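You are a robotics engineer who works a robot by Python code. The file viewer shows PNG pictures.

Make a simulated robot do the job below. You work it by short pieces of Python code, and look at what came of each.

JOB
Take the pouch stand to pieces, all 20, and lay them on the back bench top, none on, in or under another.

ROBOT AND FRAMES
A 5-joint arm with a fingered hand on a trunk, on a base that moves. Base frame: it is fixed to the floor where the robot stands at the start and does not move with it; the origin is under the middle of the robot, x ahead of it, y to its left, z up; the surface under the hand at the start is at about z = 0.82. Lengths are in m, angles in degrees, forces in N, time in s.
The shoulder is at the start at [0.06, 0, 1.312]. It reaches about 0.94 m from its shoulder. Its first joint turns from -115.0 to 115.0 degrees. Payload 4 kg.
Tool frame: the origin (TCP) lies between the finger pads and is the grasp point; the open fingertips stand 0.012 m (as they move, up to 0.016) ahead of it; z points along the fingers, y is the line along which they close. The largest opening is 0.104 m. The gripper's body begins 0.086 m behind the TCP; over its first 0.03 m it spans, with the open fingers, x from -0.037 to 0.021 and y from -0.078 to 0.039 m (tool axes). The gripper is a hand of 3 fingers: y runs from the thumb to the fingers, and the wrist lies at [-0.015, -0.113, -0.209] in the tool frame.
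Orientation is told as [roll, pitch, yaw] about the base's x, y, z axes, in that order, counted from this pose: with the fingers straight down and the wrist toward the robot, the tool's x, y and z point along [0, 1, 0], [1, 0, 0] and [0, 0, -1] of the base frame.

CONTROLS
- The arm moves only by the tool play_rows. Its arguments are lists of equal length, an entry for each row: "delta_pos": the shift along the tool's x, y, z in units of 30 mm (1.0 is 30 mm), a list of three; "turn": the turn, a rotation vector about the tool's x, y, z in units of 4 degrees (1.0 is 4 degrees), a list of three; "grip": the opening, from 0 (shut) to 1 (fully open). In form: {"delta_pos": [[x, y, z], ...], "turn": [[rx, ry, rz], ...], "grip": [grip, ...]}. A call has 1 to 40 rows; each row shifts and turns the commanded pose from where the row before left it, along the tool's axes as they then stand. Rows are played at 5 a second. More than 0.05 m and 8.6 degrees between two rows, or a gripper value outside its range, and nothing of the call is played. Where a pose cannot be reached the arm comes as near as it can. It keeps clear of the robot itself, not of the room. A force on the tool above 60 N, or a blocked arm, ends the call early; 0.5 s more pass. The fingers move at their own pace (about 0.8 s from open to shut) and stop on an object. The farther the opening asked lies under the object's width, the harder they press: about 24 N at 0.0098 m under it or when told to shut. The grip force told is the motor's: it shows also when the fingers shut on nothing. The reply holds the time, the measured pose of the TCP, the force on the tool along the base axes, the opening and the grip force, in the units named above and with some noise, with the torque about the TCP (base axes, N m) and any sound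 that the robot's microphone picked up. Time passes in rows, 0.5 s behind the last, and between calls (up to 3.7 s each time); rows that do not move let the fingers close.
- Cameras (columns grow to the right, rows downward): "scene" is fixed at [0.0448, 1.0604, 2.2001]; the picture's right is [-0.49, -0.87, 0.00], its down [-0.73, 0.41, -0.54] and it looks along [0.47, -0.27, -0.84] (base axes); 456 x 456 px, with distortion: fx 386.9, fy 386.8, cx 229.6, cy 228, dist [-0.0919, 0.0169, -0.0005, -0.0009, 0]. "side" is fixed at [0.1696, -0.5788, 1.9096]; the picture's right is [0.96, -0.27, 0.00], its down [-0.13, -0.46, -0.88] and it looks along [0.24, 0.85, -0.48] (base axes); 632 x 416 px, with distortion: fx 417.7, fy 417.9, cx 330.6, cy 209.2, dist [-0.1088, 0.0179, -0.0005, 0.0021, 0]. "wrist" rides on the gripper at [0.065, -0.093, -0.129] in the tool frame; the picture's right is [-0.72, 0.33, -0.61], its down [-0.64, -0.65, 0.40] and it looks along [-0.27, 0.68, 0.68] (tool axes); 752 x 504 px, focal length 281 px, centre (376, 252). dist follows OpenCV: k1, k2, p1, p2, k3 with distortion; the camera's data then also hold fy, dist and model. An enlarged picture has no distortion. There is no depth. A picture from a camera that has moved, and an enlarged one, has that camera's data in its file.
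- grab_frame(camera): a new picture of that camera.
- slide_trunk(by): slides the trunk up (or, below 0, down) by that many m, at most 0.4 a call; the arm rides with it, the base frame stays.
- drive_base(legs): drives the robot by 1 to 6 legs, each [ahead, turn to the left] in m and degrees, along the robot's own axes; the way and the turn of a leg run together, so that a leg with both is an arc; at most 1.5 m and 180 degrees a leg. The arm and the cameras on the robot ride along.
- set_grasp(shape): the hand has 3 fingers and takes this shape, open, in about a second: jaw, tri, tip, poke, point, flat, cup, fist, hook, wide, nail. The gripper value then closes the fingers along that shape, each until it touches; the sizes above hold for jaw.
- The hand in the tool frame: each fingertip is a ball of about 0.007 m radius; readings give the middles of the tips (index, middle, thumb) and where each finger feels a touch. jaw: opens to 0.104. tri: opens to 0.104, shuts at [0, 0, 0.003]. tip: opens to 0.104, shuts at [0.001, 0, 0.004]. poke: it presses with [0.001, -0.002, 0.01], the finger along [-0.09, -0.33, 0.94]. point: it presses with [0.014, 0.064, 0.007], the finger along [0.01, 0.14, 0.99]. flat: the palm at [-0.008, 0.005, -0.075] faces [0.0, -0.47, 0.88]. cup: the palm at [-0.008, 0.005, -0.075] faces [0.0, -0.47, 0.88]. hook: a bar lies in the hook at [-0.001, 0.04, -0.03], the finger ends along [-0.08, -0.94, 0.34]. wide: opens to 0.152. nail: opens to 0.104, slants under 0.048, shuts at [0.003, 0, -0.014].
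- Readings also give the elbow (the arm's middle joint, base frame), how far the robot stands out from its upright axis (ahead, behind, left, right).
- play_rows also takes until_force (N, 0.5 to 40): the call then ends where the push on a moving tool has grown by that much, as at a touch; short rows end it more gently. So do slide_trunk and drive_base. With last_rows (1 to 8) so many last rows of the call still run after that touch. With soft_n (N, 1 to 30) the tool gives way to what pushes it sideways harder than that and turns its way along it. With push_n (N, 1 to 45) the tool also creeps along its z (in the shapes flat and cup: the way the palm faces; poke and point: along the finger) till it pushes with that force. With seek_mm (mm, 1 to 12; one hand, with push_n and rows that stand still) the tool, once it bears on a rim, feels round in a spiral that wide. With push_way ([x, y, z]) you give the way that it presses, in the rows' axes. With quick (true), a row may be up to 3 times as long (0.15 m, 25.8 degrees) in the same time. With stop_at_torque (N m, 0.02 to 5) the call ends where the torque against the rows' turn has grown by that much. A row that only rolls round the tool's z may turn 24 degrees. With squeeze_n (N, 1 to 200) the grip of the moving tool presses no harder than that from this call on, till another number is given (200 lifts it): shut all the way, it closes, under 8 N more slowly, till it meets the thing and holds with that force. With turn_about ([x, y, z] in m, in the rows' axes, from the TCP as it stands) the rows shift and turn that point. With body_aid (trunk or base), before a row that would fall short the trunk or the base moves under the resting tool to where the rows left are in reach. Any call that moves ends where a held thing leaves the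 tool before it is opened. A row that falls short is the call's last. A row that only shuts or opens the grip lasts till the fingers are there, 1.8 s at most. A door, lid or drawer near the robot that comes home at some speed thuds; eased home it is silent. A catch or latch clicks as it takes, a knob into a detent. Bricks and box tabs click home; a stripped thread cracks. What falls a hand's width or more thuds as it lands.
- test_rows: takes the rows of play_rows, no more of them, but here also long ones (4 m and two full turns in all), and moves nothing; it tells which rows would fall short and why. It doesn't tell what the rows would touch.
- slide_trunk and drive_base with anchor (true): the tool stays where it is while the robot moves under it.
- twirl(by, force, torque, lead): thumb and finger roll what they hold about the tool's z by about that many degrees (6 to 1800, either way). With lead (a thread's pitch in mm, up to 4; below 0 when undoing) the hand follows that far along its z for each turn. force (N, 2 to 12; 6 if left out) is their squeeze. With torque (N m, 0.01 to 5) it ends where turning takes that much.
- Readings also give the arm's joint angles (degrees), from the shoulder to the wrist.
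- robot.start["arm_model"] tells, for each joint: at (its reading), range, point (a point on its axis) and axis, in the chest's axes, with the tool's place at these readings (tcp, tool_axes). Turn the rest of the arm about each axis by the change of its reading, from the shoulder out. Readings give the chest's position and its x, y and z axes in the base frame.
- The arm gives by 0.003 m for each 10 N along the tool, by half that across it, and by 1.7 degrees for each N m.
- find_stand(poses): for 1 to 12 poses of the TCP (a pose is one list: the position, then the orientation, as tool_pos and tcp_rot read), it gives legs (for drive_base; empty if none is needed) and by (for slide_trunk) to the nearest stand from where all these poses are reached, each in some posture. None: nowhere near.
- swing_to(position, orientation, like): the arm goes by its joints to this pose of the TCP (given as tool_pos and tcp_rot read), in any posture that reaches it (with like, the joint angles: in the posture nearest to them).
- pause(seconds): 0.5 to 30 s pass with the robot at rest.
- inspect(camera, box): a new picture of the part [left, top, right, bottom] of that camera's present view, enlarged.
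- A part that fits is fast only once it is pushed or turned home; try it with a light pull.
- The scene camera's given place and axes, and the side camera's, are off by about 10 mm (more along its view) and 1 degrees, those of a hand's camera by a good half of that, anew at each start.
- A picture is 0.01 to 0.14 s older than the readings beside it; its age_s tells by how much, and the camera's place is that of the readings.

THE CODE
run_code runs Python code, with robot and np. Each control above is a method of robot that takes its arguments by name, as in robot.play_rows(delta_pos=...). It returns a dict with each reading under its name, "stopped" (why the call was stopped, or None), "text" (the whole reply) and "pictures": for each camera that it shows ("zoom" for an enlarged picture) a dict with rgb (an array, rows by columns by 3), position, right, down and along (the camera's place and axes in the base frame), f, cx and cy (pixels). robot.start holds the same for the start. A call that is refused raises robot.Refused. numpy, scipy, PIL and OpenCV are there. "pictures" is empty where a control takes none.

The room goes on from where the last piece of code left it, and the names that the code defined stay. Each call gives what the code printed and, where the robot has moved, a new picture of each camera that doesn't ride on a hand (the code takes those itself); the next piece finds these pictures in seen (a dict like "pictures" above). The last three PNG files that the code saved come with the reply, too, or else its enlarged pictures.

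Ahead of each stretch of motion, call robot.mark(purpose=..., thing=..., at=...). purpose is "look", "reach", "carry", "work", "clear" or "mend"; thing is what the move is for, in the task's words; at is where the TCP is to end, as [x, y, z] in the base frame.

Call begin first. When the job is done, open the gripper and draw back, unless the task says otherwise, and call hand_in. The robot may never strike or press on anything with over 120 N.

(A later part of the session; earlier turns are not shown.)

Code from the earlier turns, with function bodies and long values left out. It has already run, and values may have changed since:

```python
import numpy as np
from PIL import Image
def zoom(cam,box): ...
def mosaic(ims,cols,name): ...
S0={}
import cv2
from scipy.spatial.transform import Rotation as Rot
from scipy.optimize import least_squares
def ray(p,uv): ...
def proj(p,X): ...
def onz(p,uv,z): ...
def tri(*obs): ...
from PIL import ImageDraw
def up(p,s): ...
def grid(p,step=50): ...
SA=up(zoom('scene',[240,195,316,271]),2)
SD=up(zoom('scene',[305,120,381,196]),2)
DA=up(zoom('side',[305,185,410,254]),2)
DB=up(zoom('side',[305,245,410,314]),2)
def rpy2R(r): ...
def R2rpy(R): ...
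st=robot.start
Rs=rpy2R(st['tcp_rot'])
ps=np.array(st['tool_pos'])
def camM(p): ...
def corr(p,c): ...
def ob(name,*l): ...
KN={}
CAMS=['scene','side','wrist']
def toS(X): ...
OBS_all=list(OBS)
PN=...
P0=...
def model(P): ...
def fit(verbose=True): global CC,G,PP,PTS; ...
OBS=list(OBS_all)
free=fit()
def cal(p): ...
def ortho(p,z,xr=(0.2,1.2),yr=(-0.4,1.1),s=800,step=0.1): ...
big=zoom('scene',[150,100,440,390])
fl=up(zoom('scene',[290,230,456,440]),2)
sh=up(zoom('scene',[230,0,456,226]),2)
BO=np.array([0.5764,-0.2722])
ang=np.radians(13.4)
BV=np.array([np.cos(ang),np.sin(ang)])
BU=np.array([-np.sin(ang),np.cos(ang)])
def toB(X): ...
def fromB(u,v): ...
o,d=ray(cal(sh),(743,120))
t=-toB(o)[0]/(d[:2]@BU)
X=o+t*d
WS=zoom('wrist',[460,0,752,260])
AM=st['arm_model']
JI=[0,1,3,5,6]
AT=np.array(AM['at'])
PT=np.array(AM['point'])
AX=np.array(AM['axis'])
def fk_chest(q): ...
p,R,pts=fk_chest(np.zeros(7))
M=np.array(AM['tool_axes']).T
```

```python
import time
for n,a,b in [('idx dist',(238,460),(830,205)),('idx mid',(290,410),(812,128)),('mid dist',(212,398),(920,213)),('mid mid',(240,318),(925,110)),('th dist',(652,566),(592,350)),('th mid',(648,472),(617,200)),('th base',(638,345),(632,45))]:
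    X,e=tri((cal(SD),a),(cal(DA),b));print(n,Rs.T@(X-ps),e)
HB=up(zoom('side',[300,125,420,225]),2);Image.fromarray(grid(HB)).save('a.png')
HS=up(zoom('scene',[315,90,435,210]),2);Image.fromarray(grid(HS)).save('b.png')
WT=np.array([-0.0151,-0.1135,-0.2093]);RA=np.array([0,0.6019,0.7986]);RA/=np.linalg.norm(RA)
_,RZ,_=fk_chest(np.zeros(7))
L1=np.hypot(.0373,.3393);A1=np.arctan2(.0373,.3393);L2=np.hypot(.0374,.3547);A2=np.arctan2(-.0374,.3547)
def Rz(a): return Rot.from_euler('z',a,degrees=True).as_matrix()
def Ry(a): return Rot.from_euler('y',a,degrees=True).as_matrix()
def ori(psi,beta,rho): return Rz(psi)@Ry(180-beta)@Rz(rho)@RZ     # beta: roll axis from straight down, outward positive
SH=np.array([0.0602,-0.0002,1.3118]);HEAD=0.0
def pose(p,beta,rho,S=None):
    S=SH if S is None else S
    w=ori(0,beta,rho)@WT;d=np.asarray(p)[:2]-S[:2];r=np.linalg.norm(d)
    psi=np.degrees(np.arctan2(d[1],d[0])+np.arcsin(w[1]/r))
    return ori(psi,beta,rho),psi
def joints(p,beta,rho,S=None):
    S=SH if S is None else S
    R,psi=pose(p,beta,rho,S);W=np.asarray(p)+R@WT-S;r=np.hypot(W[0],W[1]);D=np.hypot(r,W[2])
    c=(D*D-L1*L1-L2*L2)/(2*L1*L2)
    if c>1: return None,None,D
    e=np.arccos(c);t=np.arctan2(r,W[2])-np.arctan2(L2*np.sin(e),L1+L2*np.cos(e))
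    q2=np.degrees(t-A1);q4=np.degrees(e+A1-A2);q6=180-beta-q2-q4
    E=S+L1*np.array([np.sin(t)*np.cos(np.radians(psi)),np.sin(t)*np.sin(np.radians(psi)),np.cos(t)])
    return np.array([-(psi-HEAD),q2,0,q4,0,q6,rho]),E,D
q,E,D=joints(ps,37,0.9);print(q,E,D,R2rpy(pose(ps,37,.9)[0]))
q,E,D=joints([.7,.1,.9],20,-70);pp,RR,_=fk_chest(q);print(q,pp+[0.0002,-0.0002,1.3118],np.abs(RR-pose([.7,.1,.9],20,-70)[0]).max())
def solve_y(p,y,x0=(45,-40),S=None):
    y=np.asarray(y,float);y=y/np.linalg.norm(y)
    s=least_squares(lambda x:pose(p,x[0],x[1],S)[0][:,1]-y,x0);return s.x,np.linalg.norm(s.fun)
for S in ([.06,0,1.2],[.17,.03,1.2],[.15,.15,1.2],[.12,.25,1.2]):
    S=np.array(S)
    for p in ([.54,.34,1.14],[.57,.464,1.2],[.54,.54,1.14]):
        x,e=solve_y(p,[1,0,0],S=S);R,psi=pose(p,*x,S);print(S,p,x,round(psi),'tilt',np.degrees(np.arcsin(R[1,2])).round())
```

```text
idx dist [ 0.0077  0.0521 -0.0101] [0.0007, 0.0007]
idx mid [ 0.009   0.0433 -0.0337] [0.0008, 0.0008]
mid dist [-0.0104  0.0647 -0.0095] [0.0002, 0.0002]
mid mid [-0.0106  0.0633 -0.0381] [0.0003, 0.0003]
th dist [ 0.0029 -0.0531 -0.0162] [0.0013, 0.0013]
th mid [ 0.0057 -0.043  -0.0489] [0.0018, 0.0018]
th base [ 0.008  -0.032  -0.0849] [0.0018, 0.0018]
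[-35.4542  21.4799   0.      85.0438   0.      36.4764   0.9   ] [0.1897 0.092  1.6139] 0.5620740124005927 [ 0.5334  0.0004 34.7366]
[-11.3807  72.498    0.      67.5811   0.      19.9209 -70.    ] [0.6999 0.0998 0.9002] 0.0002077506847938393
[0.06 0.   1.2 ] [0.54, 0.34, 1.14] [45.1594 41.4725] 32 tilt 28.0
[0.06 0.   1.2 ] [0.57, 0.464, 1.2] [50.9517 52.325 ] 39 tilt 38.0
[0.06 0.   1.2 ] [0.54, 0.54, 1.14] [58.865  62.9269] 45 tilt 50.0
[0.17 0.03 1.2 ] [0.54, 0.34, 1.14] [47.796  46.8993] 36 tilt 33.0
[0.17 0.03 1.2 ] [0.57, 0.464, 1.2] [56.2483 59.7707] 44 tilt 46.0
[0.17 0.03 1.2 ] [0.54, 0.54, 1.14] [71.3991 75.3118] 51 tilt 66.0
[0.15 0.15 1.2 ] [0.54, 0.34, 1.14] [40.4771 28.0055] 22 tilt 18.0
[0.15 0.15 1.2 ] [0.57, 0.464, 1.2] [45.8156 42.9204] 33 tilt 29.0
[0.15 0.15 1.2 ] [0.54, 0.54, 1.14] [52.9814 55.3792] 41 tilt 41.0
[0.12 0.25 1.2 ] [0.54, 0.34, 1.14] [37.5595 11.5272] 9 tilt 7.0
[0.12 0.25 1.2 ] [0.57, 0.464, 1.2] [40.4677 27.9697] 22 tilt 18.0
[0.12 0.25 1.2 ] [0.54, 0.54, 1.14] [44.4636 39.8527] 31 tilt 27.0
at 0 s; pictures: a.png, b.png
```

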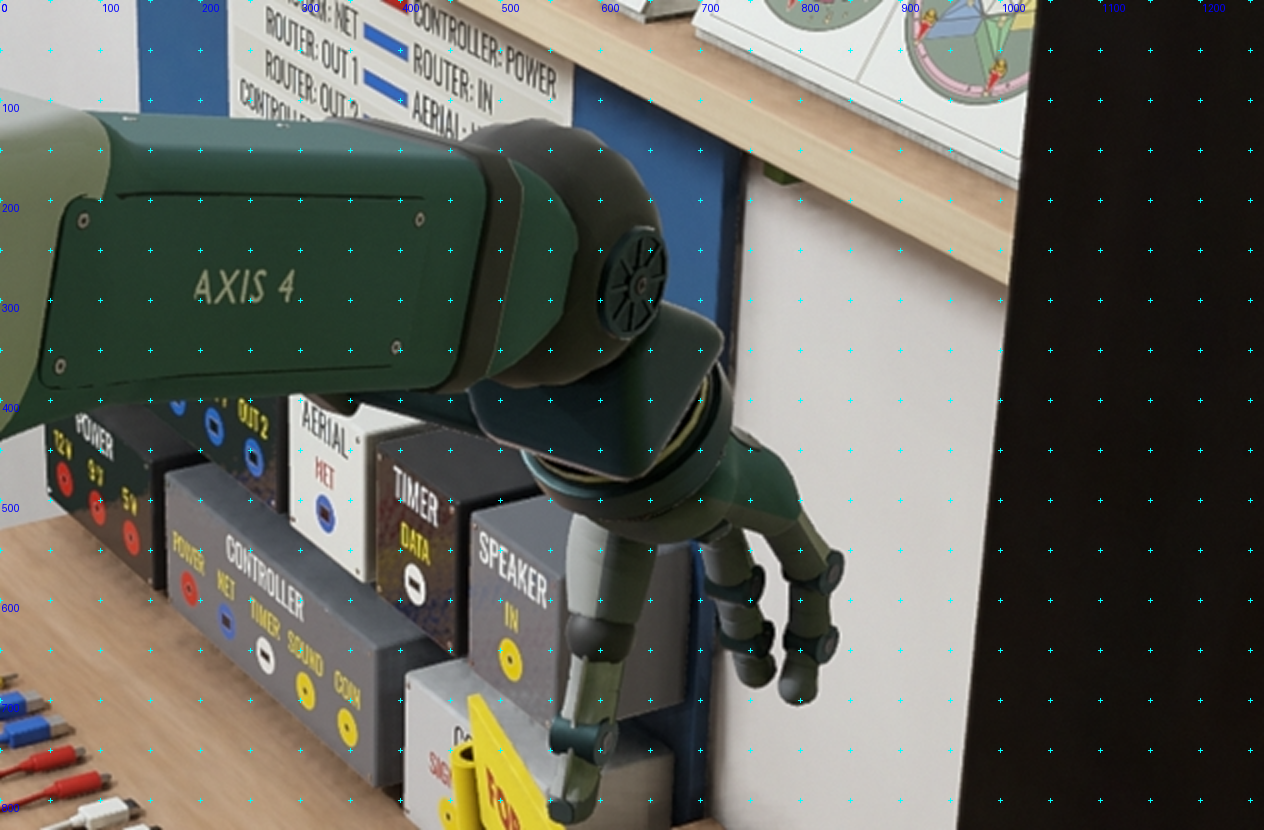

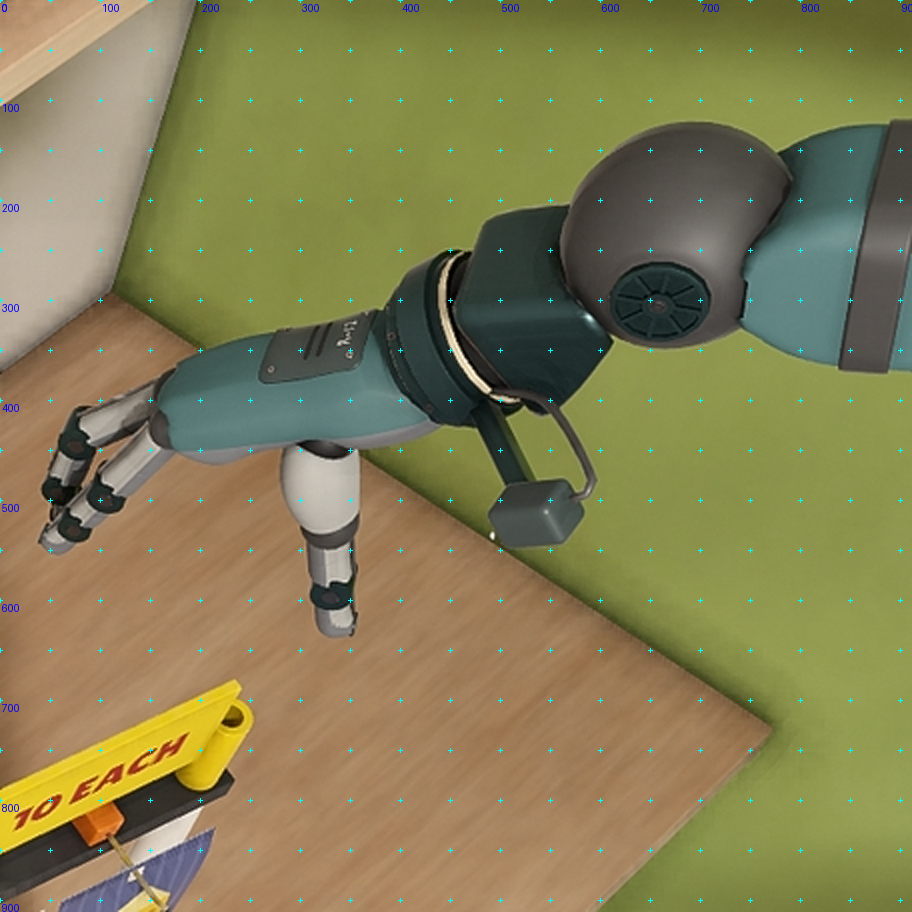

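```python
YAW=np.degrees(G['yaw']);RS=Rz(YAW);SO=np.array([G['x0'],G['y0'],0])
def SW(a,b,z): return SO+RS@np.array([a,b,z])
LEAN=4.8
RL=RS@Ry(-LEAN)      # axes of the leaning frame
A_={1:-0.013,2:-0.0254};Z_={1:0.9865,2:1.1402}
def RW(t,a,b,z,R=None): return SW(A_[t],0,Z_[t])+(RL if R is None else R)@np.array([a,b,z])
def ok(q): return q is not None and -16<q[1]<150 and 14<q[3]<145 and abs(q[5])<112 and abs(q[6])<170 and abs(q[0])<110
def fmt(q): return 'None' if q is None else str(np.round(q[[0,1,3,5,6]]).astype(int))+('' if ok(q) else ' !!!')
def solve_side(p,phi,S=None,sgn=-1):
    # closing axis horizontal, tool z at phi from straight down
    s=least_squares(lambda x:[pose(p,x[0],x[1],S)[0][2,1],pose(p,x[0],x[1],S)[0][2,2]+np.cos(np.radians(phi))],(55,sgn*55));return s.x
HEAD=35
for S in ([.15,.165,1.31],[.11,.14,1.31],[.11,.14,1.15],[.11,.14,1.05],[.08,.12,1.15]):
    S=np.array(S);print(S,toB(S))
    for t in (2,1):
        for b in (-.1,0,.1):
            p=RW(t,-.036,b-.027,0);x,e=solve_y(p,RS[:,0],S=S);R,psi=pose(p,*x,S)
            s='pouch tilt %d '%np.degrees(np.arcsin(R[1,2]))+fmt(joints(p,*x,S)[0])
            p=RW(t,0,b,.01)
            for phi in (45,60):
                x=solve_side(p,phi,S);R,psi=pose(p,*x,S);s+=' | hook yaw %d '%np.degrees(np.arctan2(R[1,1],R[0,1]))+fmt(joints(p,*x,S)[0])
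            print(t,b,s)
    for u,v,be in ((.23,.41,37),(.62,.42,45),(1.12,.17,47),(.1,.2,37),(.45,.05,37)):
        print('   place',u,v,fmt(joints([*fromB(u,v),.84],be,100,S)[0]),end='')
    print()
```

```text
[0.15  0.165 1.31 ] [ 0.5241 -0.3135]
2 -0.1 pouch tilt 16 [ 15  11 143 -14  27] | hook yaw 71 [  7  16 143 -35 -59] | hook yaw 77 [  6  22 148 -56 -71] !!!
2 0 pouch tilt 27 [  4  18 138 -21  41] | hook yaw 80 [ -3  21 134 -30 -59] | hook yaw 87 [ -3  26 139 -51 -71]
2 0.1 pouch tilt 40 [ -5  26 131 -29  55] | hook yaw 88 [-10  28 121 -24 -59] | hook yaw 94 [-11  31 126 -44 -71]
1 -0.1 pouch tilt 16 [ 15  43 136 -39  26] | hook yaw 70 [  8  48 134 -58 -59] | hook yaw 77 [  7  56 135 -77 -71]
1 0 pouch tilt 27 [  5  47 130 -41  40] | hook yaw 80 [ -2  49 125 -50 -59] | hook yaw 86 [ -3  56 127 -69 -71]
1 0.1 pouch tilt 39 [ -4  53 121 -45  53] | hook yaw 87 [-10  52 113 -41 -59] | hook yaw 94 [-10  57 116 -59 -71]
   place 0.23 0.41 [ 46  99  32  12 100]   place 0.62 0.42 [ 17  90  58 -13 100]   place 1.12 0.17 [-27  95  48 -10 100]   place 0.1 0.2 [ 64  80  78 -15 100]   place 0.45 0.05 [ 38  77 130 -64 100]
[0.11 0.14 1.31] [ 0.5091 -0.3582]
2 -0.1 pouch tilt 17 [ 14  16 135 -12  28] | hook yaw 71 [  7  20 135 -31 -59] | hook yaw 78 [  6  25 140 -51 -71]
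2 0 pouch tilt 28 [  4  22 129 -17  42] | hook yaw 80 [ -2  26 125 -26 -59] | hook yaw 86 [ -3  30 130 -46 -71]
2 0.1 pouch tilt 39 [ -4  30 121 -24  54] | hook yaw 87 [ -9  33 111 -20 -59] | hook yaw 93 [-10  35 117 -39 -71]
1 -0.1 pouch tilt 17 [ 14  45 128 -33  28] | hook yaw 70 [  7  49 126 -51 -59] | hook yaw 77 [  7  56 128 -70 -71]
1 0 pouch tilt 27 [  5  49 121 -35  41] | hook yaw 79 [ -1  51 117 -43 -59] | hook yaw 86 [ -2  57 119 -62 -71]
1 0.1 pouch tilt 38 [ -3  55 112 -38  53] | hook yaw 86 [ -9  55 104 -35 -59] | hook yaw 93 [ -9  60 106 -53 -71]
   place 0.23 0.41 None   place 0.62 0.42 [ 16  99  36  -1 100]   place 1.12 0.17 None   place 0.1 0.2 [ 60  83  71 -11 100]   place 0.45 0.05 [ 34  75 125 -57 100]
[0.11 0.14 1.15] [ 0.5091 -0.3582]
2 -0.1 pouch tilt 17 [ 14  -4 126  17  28] | hook yaw 71 [  7  -1 128  -2 -59] | hook yaw 78 [  6  -1 136 -21 -71]
2 0 pouch tilt 28 [  4   3 122  10  42] | hook yaw 80 [ -2   7 118  -1 -59] | hook yaw 86 [ -3   7 127 -20 -71]
2 0.1 pouch tilt 39 [ -4  11 117   1  54] | hook yaw 87 [ -9  17 105   2 -59] | hook yaw 93 [-10  16 114 -16 -71]
1 -0.1 pouch tilt 17 [ 14  17 133 -10  28] | hook yaw 70 [  7  21 133 -29 -59] | hook yaw 77 [  7  25 138 -49 -71]
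1 0 pouch tilt 27 [  5  23 127 -14  41] | hook yaw 79 [ -1  26 123 -24 -59] | hook yaw 86 [ -2  29 128 -44 -71]
1 0.1 pouch tilt 38 [ -3  30 119 -20  53] | hook yaw 86 [ -9  33 109 -18 -59] | hook yaw 93 [ -9  35 115 -37 -71]
   place 0.23 0.41 [ 44  79  44  20 100]   place 0.62 0.42 [ 16  71  65  -2 100]   place 1.12 0.17 [-25  75  59   0 100]   place 0.1 0.2 [ 60  59  88  -4 100]   place 0.45 0.05 [ 34  43 144 -44 100]
[0.11 0.14 1.05] [ 0.5091 -0.3582]
2 -0.1 pouch tilt 17 [ 14  -9 115  34  28] | hook yaw 71 [  7  -8 117  15 -59] | hook yaw 78 [  6 -11 127  -3 -71]
2 0 pouch tilt 28 [  4  -3 112  26  42] | hook yaw 80 [ -2   1 108  15 -59] | hook yaw 86 [ -3  -2 118  -3 -71]
2 0.1 pouch tilt 39 [ -4   4 108  16  54] | hook yaw 87 [ -9  11  96  18 -59] | hook yaw 93 [-10   8 106  -1 -71]
1 -0.1 pouch tilt 17 [ 14   3 128   8  28] | hook yaw 70 [  7   6 130 -11 -59] | hook yaw 77 [  7   8 137 -31 -71]
1 0 pouch tilt 27 [  5  10 124   2  41] | hook yaw 79 [ -1  14 120  -9 -59] | hook yaw 86 [ -2  14 127 -28 -71]
1 0.1 pouch tilt 38 [ -3  18 117  -6  53] | hook yaw 86 [ -9  22 107  -5 -59] | hook yaw 93 [ -9  23 115 -24 -71]
   place 0.23 0.41 [ 44  67  51  25 100]   place 0.62 0.42 [ 16  59  72   5 100]   place 1.12 0.17 [-25  62  66   5 100]   place 0.1 0.2 [ 60  46  93   4 100]   place 0.45 0.05 [ 34  20 149 -26 100] !!!
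[0.08 0.12 1.15] [ 0.4966 -0.392 ]
2 -0.1 pouch tilt 18 [ 13   2 120  17  29] | hook yaw 71 [  6   4 121  -1 -59] | hook yaw 78 [  6   4 130 -20 -71]
2 0 pouch tilt 28 [  4   8 116  11  42] | hook yaw 80 [ -2  12 111   1 -59] | hook yaw 86 [ -3  12 120 -18 -71]
2 0.1 pouch tilt 38 [ -4  16 109   3  53] | hook yaw 87 [ -9  22  97   5 -59] | hook yaw 93 [ -9  21 107 -14 -71]
1 -0.1 pouch tilt 18 [ 13  21 126  -7  29] | hook yaw 71 [  7  24 126 -26 -59] | hook yaw 77 [  6  28 131 -45 -71]
1 0 pouch tilt 27 [  4  27 120 -11  41] | hook yaw 79 [ -1  30 115 -21 -59] | hook yaw 85 [ -2  33 121 -40 -71]
1 0.1 pouch tilt 37 [ -3  34 111 -16  52] | hook yaw 86 [ -8  37 101 -14 -59] | hook yaw 92 [ -9  39 108 -33 -71]
   place 0.23 0.41 None   place 0.62 0.42 [ 15  78  51   6 100]   place 1.12 0.17 [-24  82  43   8 100]   place 0.1 0.2 [ 58  61  83  -1 100]   place 0.45 0.05 [ 32  43 139 -39 100]
at 0 s; pictures: none, as the robot has not moved
```

```python
ZB=0.821
def br_from_up(up_t,outward=True):
    u=RZ@(np.asarray(up_t)/np.linalg.norm(up_t))   # up in the flange frame
    beta=np.degrees(np.arccos(-u[2]));rho=np.degrees(np.arctan2(u[1],-u[0]))
    if not outward: beta=-beta;rho=(rho+360)%360-180
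    return beta,rho
def Rx(a): return Rot.from_euler('x',a,degrees=True).as_matrix()
# parts as boxes (lo,hi) in their own frames
PARTS={'header':[((-.003,-.155,.028),(.003,.155,.085)),((-.012,.153,0),(.012,.177,.051)),((-.012,-.177,0),(.012,-.153,.051))],
 'pouch':[((-.002,-.045,-.02),(.002,.045,0)),((-.007,-.045,-.12),(.007,.045,-.02))],
 'rail':[((-.0125,-.179,-.013),(.0125,.179,0))],
 'post':[((-.011,-.011,0),(.011,.011,.141)),((-.006,-.006,.141),(.006,.006,.178))],
 'hook':[((-.012,-.008,0),(.012,.008,.016)),((-.06,-.002,.007),(-.012,.002,.012)),((-.005,-.005,-.014),(.005,.005,0))]}
def corners(kind): return np.array([[x,y,z] for lo,hi in PARTS[kind] for x in (lo[0],hi[0]) for y in (lo[1],hi[1]) for z in (lo[2],hi[2])])
def relate(p,R,po,Ro): return R.T@(po-p),R.T@Ro
def place_pose(kind,rel,up_o,uv,outward=True,S=None,gap=0.0):
    # tool pose that puts the part's middle over uv (bench frame), its lowest corner gap over the top
    be,ro=br_from_up(rel[1]@np.asarray(up_o,float),outward)
    C=corners(kind)@rel[1].T+rel[0];mid=(corners(kind).min(0)+corners(kind).max(0))/2@rel[1].T+rel[0]
    p=np.array([*fromB(*uv),.85])
    for _ in range(8):
        R,psi=pose(p,be,ro,S);p[:2]=fromB(*uv)-(R@mid)[:2];p[2]=ZB+gap-(C@R.T)[:,2].min()
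    return p,be,ro
def tiltup(th): return np.array([-np.sin(np.radians(th)),0,np.cos(np.radians(th))])
def footprint(kind,rel,p,be,ro,S=None,flat=False):
    R,_=pose(p,be,ro,S);X=(corners(kind)@rel[1].T+rel[0])@R.T+p
    return cv2.convexHull(toB(X).astype(np.float32))[:,0]
def draw_layout(items,name='a.png'):
    s=900;im=Image.new('RGB',(int(1.3*s),int(.62*s)),'white');d=ImageDraw.Draw(im)
    f=lambda P:[((1.27-u)*s,(.58-v)*s) for u,v in P]
    d.polygon(f([(0,0),(1.3,0),(1.3,.542),(0,.542)]),outline='black');d.polygon(f([(.741,.335),(1.174,.335),(1.174,.542),(.741,.542)]),fill='tan')
    d.polygon(f([toB(PTS[k]) for k in('bFR','bFL','bBL','bBR')]),fill='red');d.polygon(f([(1.18,.03),(1.23,.03),(1.23,.33),(1.18,.33)]),fill='blue')
    for u in np.arange(0,1.3,.1):
        d.text(f([(u,-.01)])[0],'%.1f'%u,fill='black')
        for v in np.arange(0,.55,.1): x,y=f([(u,v)])[0];d.ellipse([x-1,y-1,x+1,y+1],fill='grey')
    for n,P,t in items:
        d.polygon(f(P),outline='green');d.text(f([np.mean(P,0)])[0],n,fill='black');x,y=f([t])[0];d.ellipse([x-3,y-3,x+3,y+3],fill='orange')
    im.save(name)
S=np.array([.125,.15,1.18]);HEAD=35
def g_header(S):
    po=RW(2,0,0,0);Ro=RS@Ry(-6);p=po+Ro@[0,0,.065];x,_=solve_y(p,Ro[:,0],(45,40),S);return p,x,po,Ro
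def g_pouch(t,b,S):
    po=SW({2:-.0613,1:-.048}[t],b,{2:1.151,1:.9995}[t]);Ro=RS;p=po+Ro@[0,-.027,-.006];x,_=solve_y(p,Ro[:,0],(45,40),S);return p,x,po,Ro
def g_rail(t,S):
    po=RW(t,0,0,0);p=po+RL@[0,0,-.002];x,_=solve_y(p,RL[:,0],(45,40),S);return p,x,po,RL
def g_post(t,b,S,sgn=1,phi=58):
    po=SW(0 if t==1 else A_[1],b,.833 if t==1 else Z_[1]);p=po+RL@[0,0,.09];x=solve_side(p,phi,S,sgn);return p,x,po,RL
def g_hook(t,b,S):
    po=RW(t,0,b,0);p=po+RL@[0,0,.012];x=solve_side(p,60,S,-1);return p,x,po,RL
LAY=[('H','header',g_header(S),tiltup(60),tiltup(90),(.235,.445))]
for n,t,b,uv in [('p1',2,-.1,(.095,.30)),('p2',2,0,(.215,.285)),('p3',2,.1,(.345,.265)),('p4',1,-.1,(.085,.11)),('p5',1,0,(.21,.10)),('p6',1,.1,(.53,.45))]:
    LAY.append((n,'pouch',g_pouch(t,b,S),tiltup(65),tiltup(90),uv))
LAY+=[('R2','rail',g_rail(2,S),(0,0,1),(0,0,1),(.49,.255)),('R1','rail',g_rail(1,S),(0,0,1),(0,0,1),(.50,.21))]
for k,(t,b) in enumerate([(2,-.165),(2,.165),(1,-.165),(1,.165)]):
    g=g_post(t,b,S);R,_=pose(g[0],*g[1],S);rel=relate(g[0],R,g[2],g[3]);dd=-rel[1][:,2];upt=np.cross(dd,[0,1,0]);upt*=-np.sign(upt[2]);upo=rel[1].T@upt
    LAY.append(('T%d'%k,'post',g,upo,upo,(1.125-.052*k,.17)))
items=[]
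for n,kind,(p,x,po,Ro),u1,u2,uv in LAY:
    R,_=pose(p,*x,S);rel=relate(p,R,po,Ro);pp,be,ro=place_pose(kind,rel,u1,uv,S=S)
    Rp,_=pose(pp,be,ro,S);Rob=Rp@rel[1];upw=Rob@np.array(u2,float);fl_=Rot.align_vectors([[0,0,1]],[upw/np.linalg.norm(upw)])[0].as_matrix()
    X=(corners(kind)@rel[1].T+rel[0])@Rp.T+pp;piv=X[X[:,2].argmin()];X=(X-piv)@fl_.T+piv
    items.append((n,cv2.convexHull(toB(X).astype(np.float32))[:,0],toB(pp)))
    print(n,'grasp',x.round(),fmt(joints(p,*x,S)[0]),'place',pp,round(be),round(ro),fmt(joints(pp,be,ro,S)[0]),'up',(pose(pp,be,ro,S)[0]@rel[1]@np.array(u1,float)).round(2))
draw_layout(items)
```

```text
H grasp [53. 42.] [  3   1 121   5  42] place [0.942  0.0448 0.8639] 31 148 [ 43  83  36  30 148] up [ 0. -0.  1.]
p1 grasp [40. 28.] [ 14  -5 131  13  28] place [ 0.7935 -0.0917  0.8755] 30 165 [ 54  60  82   8 165] up [ 0. -0.  1.]
p2 grasp [45. 41.] [  4   2 127   6  41] place [0.748  0.001  0.8755] 32 158 [ 48  53 101  -6 158] up [ 0. -0.  1.]
p3 grasp [52. 54.] [ -4  11 122  -4  54] place [0.7037 0.1009 0.8755] 36 153 [ 40  49 116 -21 153] up [0. 0. 1.]
p4 grasp [40. 27.] [ 15  18 136 -14  27] place [ 0.6155 -0.1357  0.8755] 30 166 [ 65  46 115 -12 166] up [ 0. -0.  1.]
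p5 grasp [45. 40.] [  5  24 130 -19  40] place [ 0.5697 -0.0365  0.8755] 32 159 [ 58  43 133 -27 159] up [ 0. -0.  1.]
p6 grasp [51. 53.] [ -3  31 122 -25  53] place [0.8492 0.3109 0.8755] 36 153 [ 23  64  77   3 153] up [0. 0. 1.]
R2 grasp [51. 42.] [  4   9 124  -3  42] place [0.7109 0.2636 0.832 ] 47 45 [ 27  57 108 -32  45] up [0. 0. 1.]
R1 grasp [51. 41.] [  4  31 125 -26  41] place [0.6648 0.2629 0.832 ] 47 44 [ 27  54 117 -37  44] up [0. 0. 1.]
T0 grasp [65. 69.] [ 21  14 149 -47  69] !!! place [0.4801 0.8613 0.8363] 49 -49 [-30  79  50   2 -49] up [0. 0. 1.]
T1 grasp [65. 69.] [ -8  33 113 -30  69] place [0.4921 0.8108 0.8328] 48 -46 [-27  72  64  -4 -46] up [0. 0. 1.]
T2 grasp [65. 69.] [ 22  48 139 -72  69] place [0.5042 0.7602 0.8363] 49 -49 [-24  66  78 -13 -49] up [0. 0. 1.]
T3 grasp [65. 69.] [ -7  55 105 -45  69] place [0.5162 0.7097 0.8329] 48 -47 [-21  63  87 -17 -47] up [0. 0. 1.]
at 0 s; pictures: a.png
```

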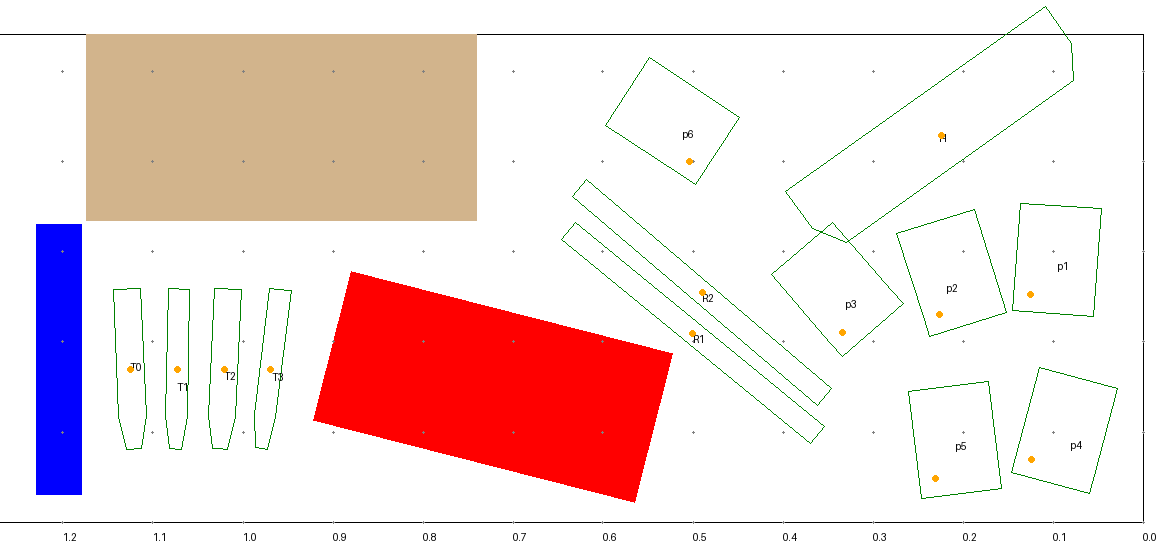

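```python
def flat_fp(kind,rel,u1,u2,uv,S):
    pp,be,ro=place_pose(kind,rel,u1,uv,S=S)
    Rp,_=pose(pp,be,ro,S);Rob=Rp@rel[1];upw=Rob@np.array(u2,float);fl_=Rot.align_vectors([[0,0,1]],[upw/np.linalg.norm(upw)])[0].as_matrix()
    X=(corners(kind)@rel[1].T+rel[0])@Rp.T+pp;piv=X[X[:,2].argmin()];X=(X-piv)@fl_.T+piv
    return cv2.boxPoints(cv2.minAreaRect(toB(X).astype(np.float32))).astype(float),pp,be,ro
SB_=toB(S)
def az(uv): return np.arctan2(uv[0]-SB_[0],uv[1]-SB_[1])
def mk(kind,g,u1,u2,ref):
    p,x,po,Ro=g;R,_=pose(p,*x,S);rel=relate(p,R,po,Ro);P,pp,be,ro=flat_fp(kind,rel,u1,u2,ref,S)
    return dict(P=P-ref,t=toB(pp)-ref,a=az(ref),be=be,z=pp[2])
def at(o,uv):
    d=az(uv)-o['a'];c,s=np.cos(d),np.sin(d);M=np.array([[c,s],[-s,c]]);return o['P']@M.T+uv,M@o['t']+uv
def sep(P,Q):
    best=-9
    for A,B in((P,Q),(Q,P)):
        e=A[1:3]-A[0:2];n=e/np.linalg.norm(e,axis=1)[:,None];a=A@n.T;b=B@n.T
        best=max(best,(a.min(0)-b.max(0)).max(),(b.min(0)-a.max(0)).max())
    return best
ref=np.array([.28,.27])
O=[('H',1,mk('header',g_header(S),tiltup(64),tiltup(90),ref))]
for n,t,b in [('p1',2,-.1),('p2',2,0),('p3',2,.1),('p4',1,-.1),('p5',1,0),('p6',1,.1)]: O.append((n,3-t,mk('pouch',g_pouch(t,b,S),tiltup(65),tiltup(90),ref)))
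O+=[('R2',1,mk('rail',g_rail(2,S),(0,0,1),(0,0,1),ref)),('R1',2,mk('rail',g_rail(1,S),(0,0,1),(0,0,1),ref))]
BASEP=np.array([toB(PTS[k]) for k in('bFR','bFL','bBL','bBR')]);RISP=np.array([(.741,.335),(1.174,.335),(1.174,.542),(.741,.542)])
def terms(x):
    x=x.reshape(-1,2);F=[at(o,uv) for (_,_,o),uv in zip(O,x)];T=[]
    for i,((n,stg,o),(P,t)) in enumerate(zip(O,F)):
        T+=[P[:,0].min(),P[:,1].min(),.542-P[:,1].max(),sep(P,BASEP)+.005,sep(P,RISP)]
        r=np.linalg.norm(t-SB_);T+=[.665+.235*np.sin(np.radians(o['be']))-r+.02,r-.47,t[0]-.06]
        if stg==1: T.append((np.radians(-4.5)-az(t))*.5+.03)
        for j in range(i): T.append(sep(P,F[j][0]))
    return np.array(T)
from scipy.optimize import minimize
rng=np.random.default_rng(0);res_=[];t0=time.time()
while time.time()-t0<100:
    x0=np.stack([rng.uniform(.08,.55,9),rng.uniform(.08,.48,9)],1).ravel()
    s=least_squares(lambda x:np.minimum(terms(x)-.03,0),x0,max_nfev=25)
    res_.append((terms(s.x).min(),s.x))
res_.sort(key=lambda r:-r[0]);print(len(res_),[round(r[0],3) for r in res_[:8]])
for k,nm in enumerate('abc'):
    x=res_[k][1].reshape(-1,2);print(x.round(3).tolist());draw_layout([(n,*at(o,uv)) for (n,_,o),uv in zip(O,x)],nm+'.png')
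```

```text
128 [np.float64(0.025), np.float64(0.024), np.float64(0.021), np.float64(0.019), np.float64(0.016), np.float64(0.016), np.float64(0.016), np.float64(0.016)]
[[0.257, 0.398], [0.201, 0.264], [0.077, 0.177], [0.459, 0.445], [0.077, 0.332], [0.642, 0.437], [0.198, 0.106], [0.432, 0.255], [0.555, 0.251]]
[[0.291, 0.152], [0.462, 0.215], [0.298, 0.451], [0.46, 0.449], [0.32, 0.288], [0.076, 0.095], [0.609, 0.308], [0.107, 0.343], [0.556, 0.404]]
[[0.309, 0.148], [0.322, 0.457], [0.239, 0.33], [0.479, 0.445], [0.587, 0.366], [0.466, 0.222], [0.387, 0.317], [0.099, 0.343], [0.127, 0.281]]
at 0 s; pictures: a.png, b.png, c.png
```

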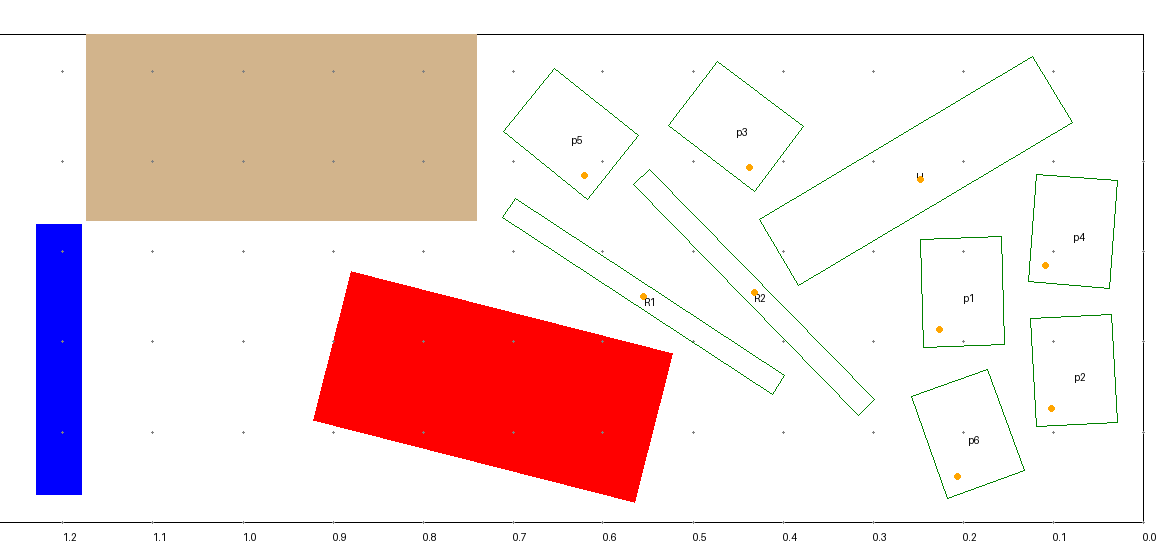

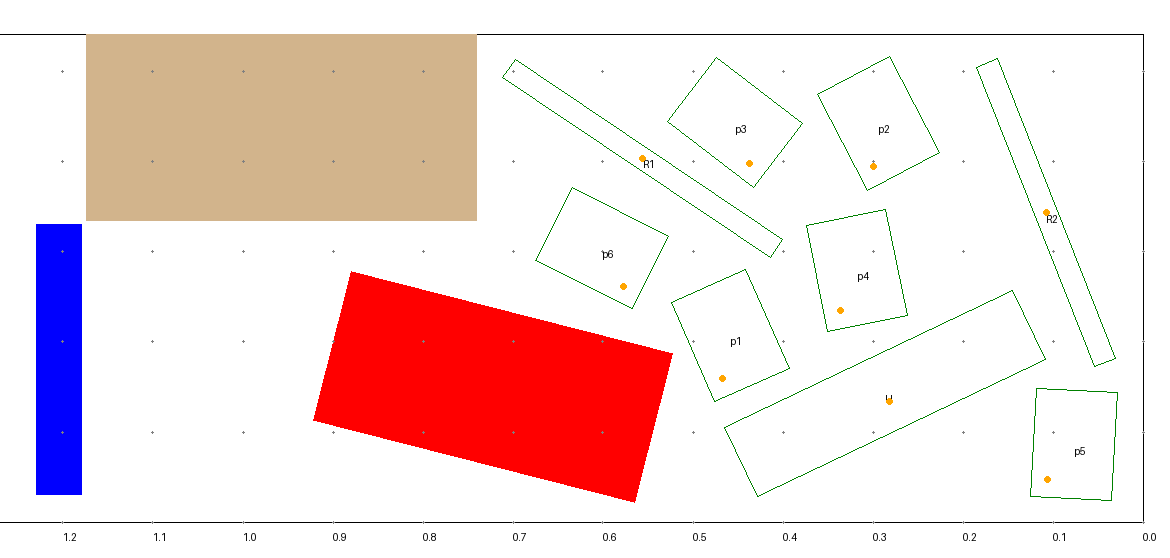

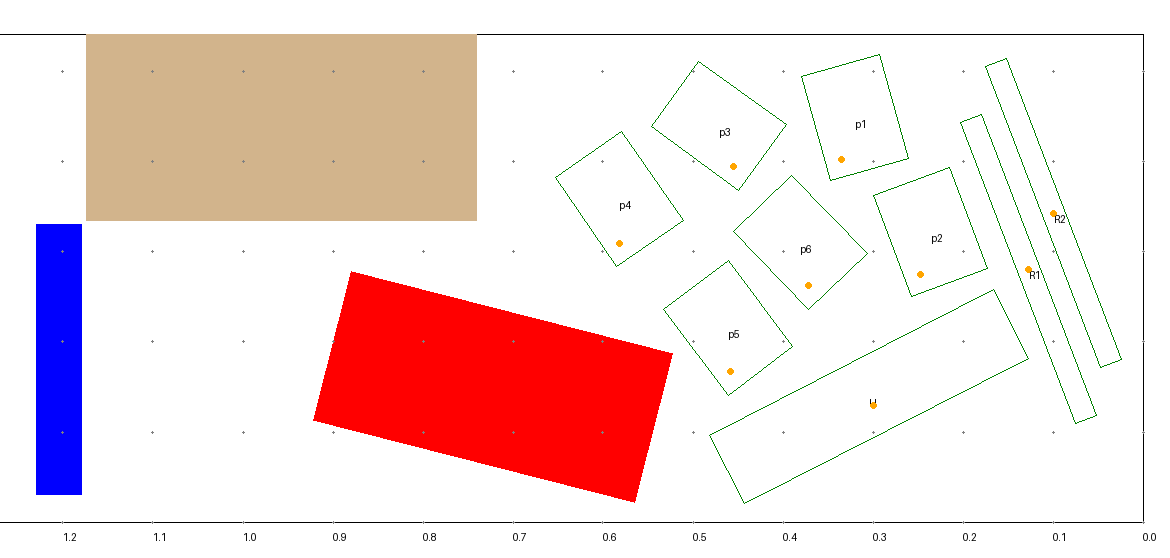

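```python
far=zoom('side',[0,0,300,220]);Image.fromarray(far['rgb']).save('a.png')
pH=g_header(S)[0]
robot.mark(purpose='reach',thing='header sign of the pouch stand',at=[round(float(v),3) for v in pH])
r=robot.drive_base(legs=[[0,79],[0.143,-44]]);print(r['text'])
if r['stopped'] is None:
    r=robot.slide_trunk(by=-0.125);print(r['text'])
LAST=r
```

```text
time_s: 6.1
tool_pos: [0.3111, 0.7473, 1.339]
tcp_rot: [0.6, -0.1, 70.5]
ft_force: [-0.8, 0.5, -0.5]
torque: [-0.02, -0.01, 0.02]
width: 0.1036
gripper_force: 0.1
shape: jaw
fingertips: [[0.0053, 0.0574, 0.0034], [-0.0109, 0.0595, 0.004], [-0.0005, -0.0588, 0.0018]]
joint angles: [-35.5, 21.4, 0.0, 85.1, 0.0, 36.5, 0.9]
elbow: [0.1741, 0.3028, 1.6151]
trunk travel left (down, up): [-0.825, 0.165]
robot x, y, heading: [0.0786, 0.1163, 35.9]
stands out: [0.632, 0.286, 0.424, 0.326]
chest position: [0.0765, 0.118, 1.3113]
chest axes: [[0.8134, 0.5817, -0.0005], [-0.5817, 0.8134, 0.0], [0.0004, 0.0003, 1.0]]
time_s: 8.2
tool_pos: [0.311, 0.7479, 1.2168]
tcp_rot: [0.7, 0.1, 70.3]
ft_force: [-0.5, 0.4, 0.3]
torque: [0.0, 0.0, 0.02]
width: 0.1036
gripper_force: 0.0
shape: jaw
fingertips: [[0.0053, 0.0574, 0.0034], [-0.0109, 0.0595, 0.004], [-0.0005, -0.0588, 0.0018]]
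joint angles: [-35.5, 21.6, 0.0, 85.2, 0.0, 36.2, 0.9]
elbow: [0.1754, 0.3023, 1.4937]
trunk travel left (down, up): [-0.7, 0.29]
robot x, y, heading: [0.0785, 0.1162, 35.9]
stands out: [0.632, 0.286, 0.424, 0.326]
chest position: [0.0746, 0.1176, 1.1905]
chest axes: [[0.8135, 0.5815, 0.0], [-0.5815, 0.8135, -0.0001], [-0.0001, 0.0001, 1.0]]
at 8 s; pictures: scene, side, a.png
```

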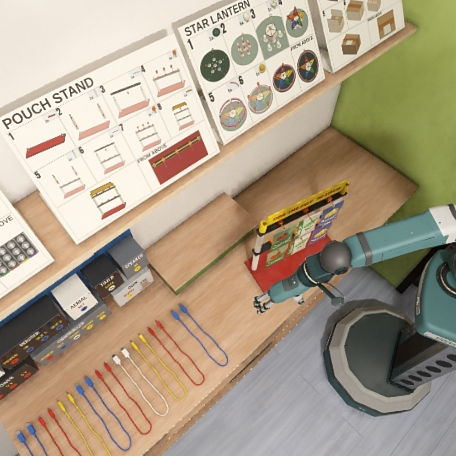

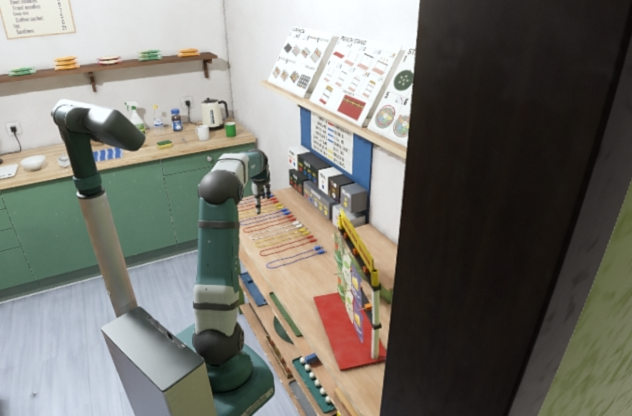

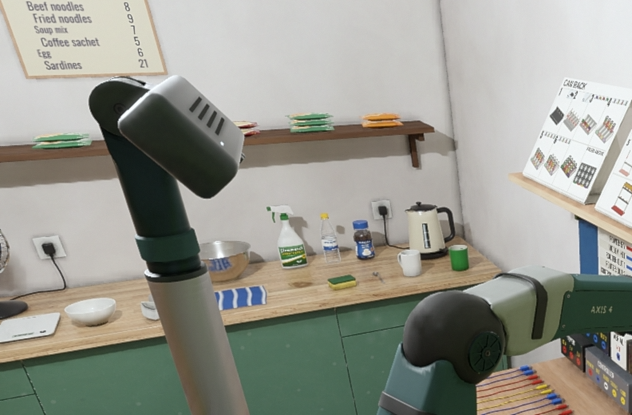

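```python
from scipy.interpolate import PchipInterpolator
HEAD=35.6;SH=np.array([0.1243,0.1527,1.1885]);S=SH
LOG=[]
def meas(r): return np.array(r['tool_pos']),rpy2R(r['tcp_rot'])
def five(R): return br_from_up(R.T@np.array([0,0,1.]))
def shoulder_from(r):
    p,R=meas(r);pc,Rc,_=fk_chest(np.array(r['joint angles']));Rh=np.array(r['chest axes']).T
    return p-Rh@pc+Rh@[.06,0,0]
print(shoulder_from(LAST))
def traj(W):
    # W: list of (p,beta,rho,grip,speed m/s) ; first is the start. Gives rows at 5 Hz
    X=np.array([[*w[0],w[1],w[2],w[3]] for w in W],float);T=[0]
    for i in range(1,len(W)):
        Ra=pose(X[i-1,:3],*X[i-1,3:5])[0];Rb=pose(X[i,:3],*X[i,3:5])[0]
        th=max(np.degrees(Rot.from_matrix(Ra.T@Rb).magnitude()),abs(X[i,4]-X[i-1,4])*.9)
        T.append(T[-1]+max(np.linalg.norm(X[i,:3]-X[i-1,:3])/W[i][4],th/36,abs(X[i,5]-X[i-1,5])/.9,.2))
    T=np.array(T);tt=np.linspace(0,T[-1],600);c=PchipInterpolator(T,X)(tt)
    Rr=Rot.from_matrix([pose(x[:3],x[3],x[4])[0] for x in c])
    dt=np.maximum.reduce([np.diff(tt),np.linalg.norm(np.diff(c[:,:3],axis=0),axis=1)/.047*.2,np.degrees((Rr[:-1].inv()*Rr[1:]).magnitude())/8.3*.2])
    s=np.concatenate([[0],np.cumsum(dt)]);e=np.minimum(s,s[-1]-s);dt=dt/np.clip(np.sqrt((e[1:]+e[:-1])/2/.2),.35,1)   # ease in and out
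    s=np.concatenate([[0],np.cumsum(dt)]);n=int(np.ceil(s[-1]/.2));ts=np.interp(np.linspace(0,s[-1],n+1),s,tt)
    return PchipInterpolator(T,X)(ts)
def rows_of(X,p0,R0_):
    dp,tn,gr=[],[],[];p,R=p0,R0_
    for x in X[1:]:
        Rn=pose(x[:3],x[3],x[4])[0]
        dp.append((R.T@(x[:3]-p)/.03).round(5).tolist());tn.append((np.degrees(Rot.from_matrix(R.T@Rn).as_rotvec())/4).round(5).tolist());gr.append(float(np.clip(x[5],0,1)));p,R=x[:3],Rn
    return dict(delta_pos=dp,turn=tn,grip=gr)
# clearance model
ENV={}
def addbox(n,o,R,lo,hi): lo,hi=np.array(lo,float),np.array(hi,float);ENV.setdefault(n,[]).append((np.array(o)+R@(lo+hi)/2,R,(hi-lo)/2))
def addpart(n,kind,o,R):
    ENV.pop(n,None)
    for lo,hi in PARTS[kind]: addbox(n,o,R,lo,hi)
RB=Rz(13.4);OB=np.array([*BO,0])
addbox('bench',OB,RB,(0,0,0),(.542,2,ZB));addbox('wall',OB,RB,(.542,-1,0),(.7,2,2.5));addbox('greenwall',OB,RB,(-.28,-.1,0),(.6,0,2.5));addbox('shelf',OB,RB,(.30,0,1.44),(.55,2,1.9))
addbox('riser',OB,RB,(.335,.741,.82),(.542,1.174,.911));addbox('cable',OB,RB,(.03,1.18,.82),(.33,1.24,.83));addbox('base',SO,RS,(-.131,-.185,.82),(.04,.185,.833))
addpart('H','header',*g_header(S)[2:])
for t in (1,2):
    addpart('R%d'%t,'rail',RW(t,0,0,0),RL)
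    for s_,b in (('R',-.1),('M',0),('L',.1)): addpart('p%d%s'%(t,s_),'pouch',*g_pouch(t,b,S)[2:]);addpart('h%d%s'%(t,s_),'hook',RW(t,0,b,0),RL)
    for s_,b in (('R',-.165),('L',.165)): addpart('T%d%s'%(t,s_),'post',*g_post(t,b,S)[2:])
def chain(pts,rs,step=.008):
    o=[]
    for a,b,ra,rb in zip(pts[:-1],pts[1:],rs[:-1],rs[1:]):
        a,b=np.array(a,float),np.array(b,float);n=max(2,int(np.linalg.norm(b-a)/max(step,min(ra,rb)*.6))+2)
        o+=[[*(a+(b-a)*t),ra+(rb-ra)*t] for t in np.linspace(0,1,n)]
    return o
def hand(g):
    h=g*.052;L=lambda c,o:c+(o-c)*g
    o=chain([(.006,h+.007,.004),(.007,L(.010,.052),-.010),(.009,L(.016,.043),-.034),(.009,.012,-.072)],[.007,.009,.01,.011])
    o+=chain([(-.011,h+.007,.004),(-.011,L(.017,.065),-.008),(-.011,L(.036,.063),L(-.03,-.038)),(-.011,.028,-.072)],[.007,.009,.01,.011])
    o+=chain([(0,-h-.008,.003),(.003,L(-.012,-.053),-.016),(.005,L(-.02,-.043),-.049),(.008,-.032,-.085)],[.007,.009,.012,.015])
    o+=chain([(-.006,.012,-.078),(-.008,-.04,-.115),(-.015,-.071,-.153),WT],[.022,.031,.043,.052])+chain([(.068,-.097,-.135),(.02,-.085,-.165)],[.026,.012])
    return np.array(o)
def partpts(kind):
    o=[]
    for lo,hi in PARTS[kind]:
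        gs=[np.linspace(l,h,max(2,int((h-l)/.012)+2)) for l,h in zip(lo,hi)];o+=np.stack(np.meshgrid(*gs),-1).reshape(-1,3).tolist()
    return np.array(o)
def sdf(P,b):
    q=np.abs((P-b[0])@b[1])-b[2];return np.linalg.norm(np.maximum(q,0),axis=1)+np.minimum(q.max(1),0)
def check(X,held=None,skip=(),thr=.02,gmin=0):
    out={};bad=[]
    Xf=np.array([X[0]]+[a+(b-a)*t for a,b in zip(X[:-1],X[1:]) for t in (1/3,2/3,1)])
    for k,x in enumerate(Xf):
        R,_=pose(x[:3],x[3],x[4]);q,E,D=joints(x[:3],x[3],x[4])
        if not ok(q): bad.append((round(k/3,1),fmt(q)));continue
        H=hand(max(x[5],gmin));H[:,:3]=H[:,:3]@R.T+x[:3];H=np.vstack([H,chain([x[:3]+R@WT,E,SH],[.05,.065,.065])]);sets=[('hand',H)]
        if held: P=(partpts(held[0])@held[1][1].T+held[1][0])@R.T+x[:3];sets.append(('part',np.c_[P,np.zeros(len(P))]))
        for n,bs in ENV.items():
            if n in skip: continue
            for sn,Hs in sets:
                d=min((sdf(Hs[:,:3],b)-Hs[:,3]).min() for b in bs)
                if d<thr and d<out.get((sn,n),(9,))[0]: out[(sn,n)]=(round(float(d),4),round(k/3,1))
    print('rows',len(X)-1,'joint trouble',bad[:3],'near:',out)
    return not bad
def brief(r):
    return {k:r.get(k) for k in ('stopped','time_s','tool_pos','tcp_rot','ft_force','torque','width','gripper_force') if k in r}
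p_,R_=meas(LAST);CUR=np.array([*p_,*five(R_),1.0]);print(CUR,R2rpy(pose(p_,*CUR[3:5])[0]))
def run(X,rebase=False,show=True,**kw):
    global CUR,LAST
    for i in range(0,len(X)-1,40):
        Y=X[i:i+41];p0,R0_=meas(LAST) if rebase else (Y[0,:3],pose(Y[0,:3],*Y[0,3:5])[0]);rebase=False
        r=robot.play_rows(**rows_of(Y,p0,R0_),**kw);LAST=r;CUR=Y[-1].copy();p,R=meas(r);Rc=pose(CUR[:3],*CUR[3:5])[0]
        LOG.append((CUR.copy(),{k:v for k,v in r.items() if k!='pictures'}))
        if show:
            print('\n'.join(l for l in r['text'].split('\n') if not l.startswith(('elbow','trunk travel','robot x','stands out','chest axes','tcp_rot'))).replace('\n',' | '))
            print('   err mm',((p-CUR[:3])*1000).round(1),'deg',np.degrees(Rot.from_matrix(R@Rc.T).as_rotvec()).round(2),'shoulder',shoulder_from(r))
        if r['stopped']: CUR=np.array([*p,*five(R),CUR[5]]);print('STOPPED',r['stopped']);break
    return r
def here(g=None): return (CUR[:3].copy(),CUR[3],CUR[4],CUR[5] if g is None else g,1)
def mark(purpose,thing,p): robot.mark(purpose=purpose,thing=thing,at=[round(float(v),3) for v in p])
def zoom_at(cam,X,half,s=2):
    base=robot.grab_frame(camera=cam)['pictures'][cam];u,v=proj(cal(base),X)[0];H,W=base['rgb'].shape[:2]
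    hw,hh=half*W/H,half;u=np.clip(u,hw,W-hw);v=np.clip(v,hh,H-hh)
    return up(zoom(cam,[int(u-hw),int(v-hh),int(u+hw),int(v+hh)]),s)
def marks(p,pts,col=(255,0,255),r=3):
    q=dict(p);im=Image.fromarray(p['rgb']);d=ImageDraw.Draw(im)
    for u,v in proj(cal(p),np.array(pts)): d.ellipse([u-r,v-r,u+r,v+r],outline=col)
    q['rgb']=np.array(im);return q
def tips(r=None):
    r=r or LAST;p,R=meas(r);return np.array(r['fingertips'])@R.T+p
A=zoom_at('scene',p_,38);B=zoom_at('side',p_,35)
Image.fromarray(grid(marks(A,tips()))).save('a.png');Image.fromarray(grid(marks(B,tips()))).save('b.png')
C=up(robot.grab_frame(camera='wrist')['pictures']['wrist'],2);Image.fromarray(grid(marks(C,list(PTS.values())))).save('c.png')
```

```text
[0.1233 0.1532 1.1907]
[ 0.311   0.7479  1.2168 36.9028  1.1795  1.    ] [ 0.7     0.1    70.1928]
at 8 s; pictures: a.png, b.png, c.png
```

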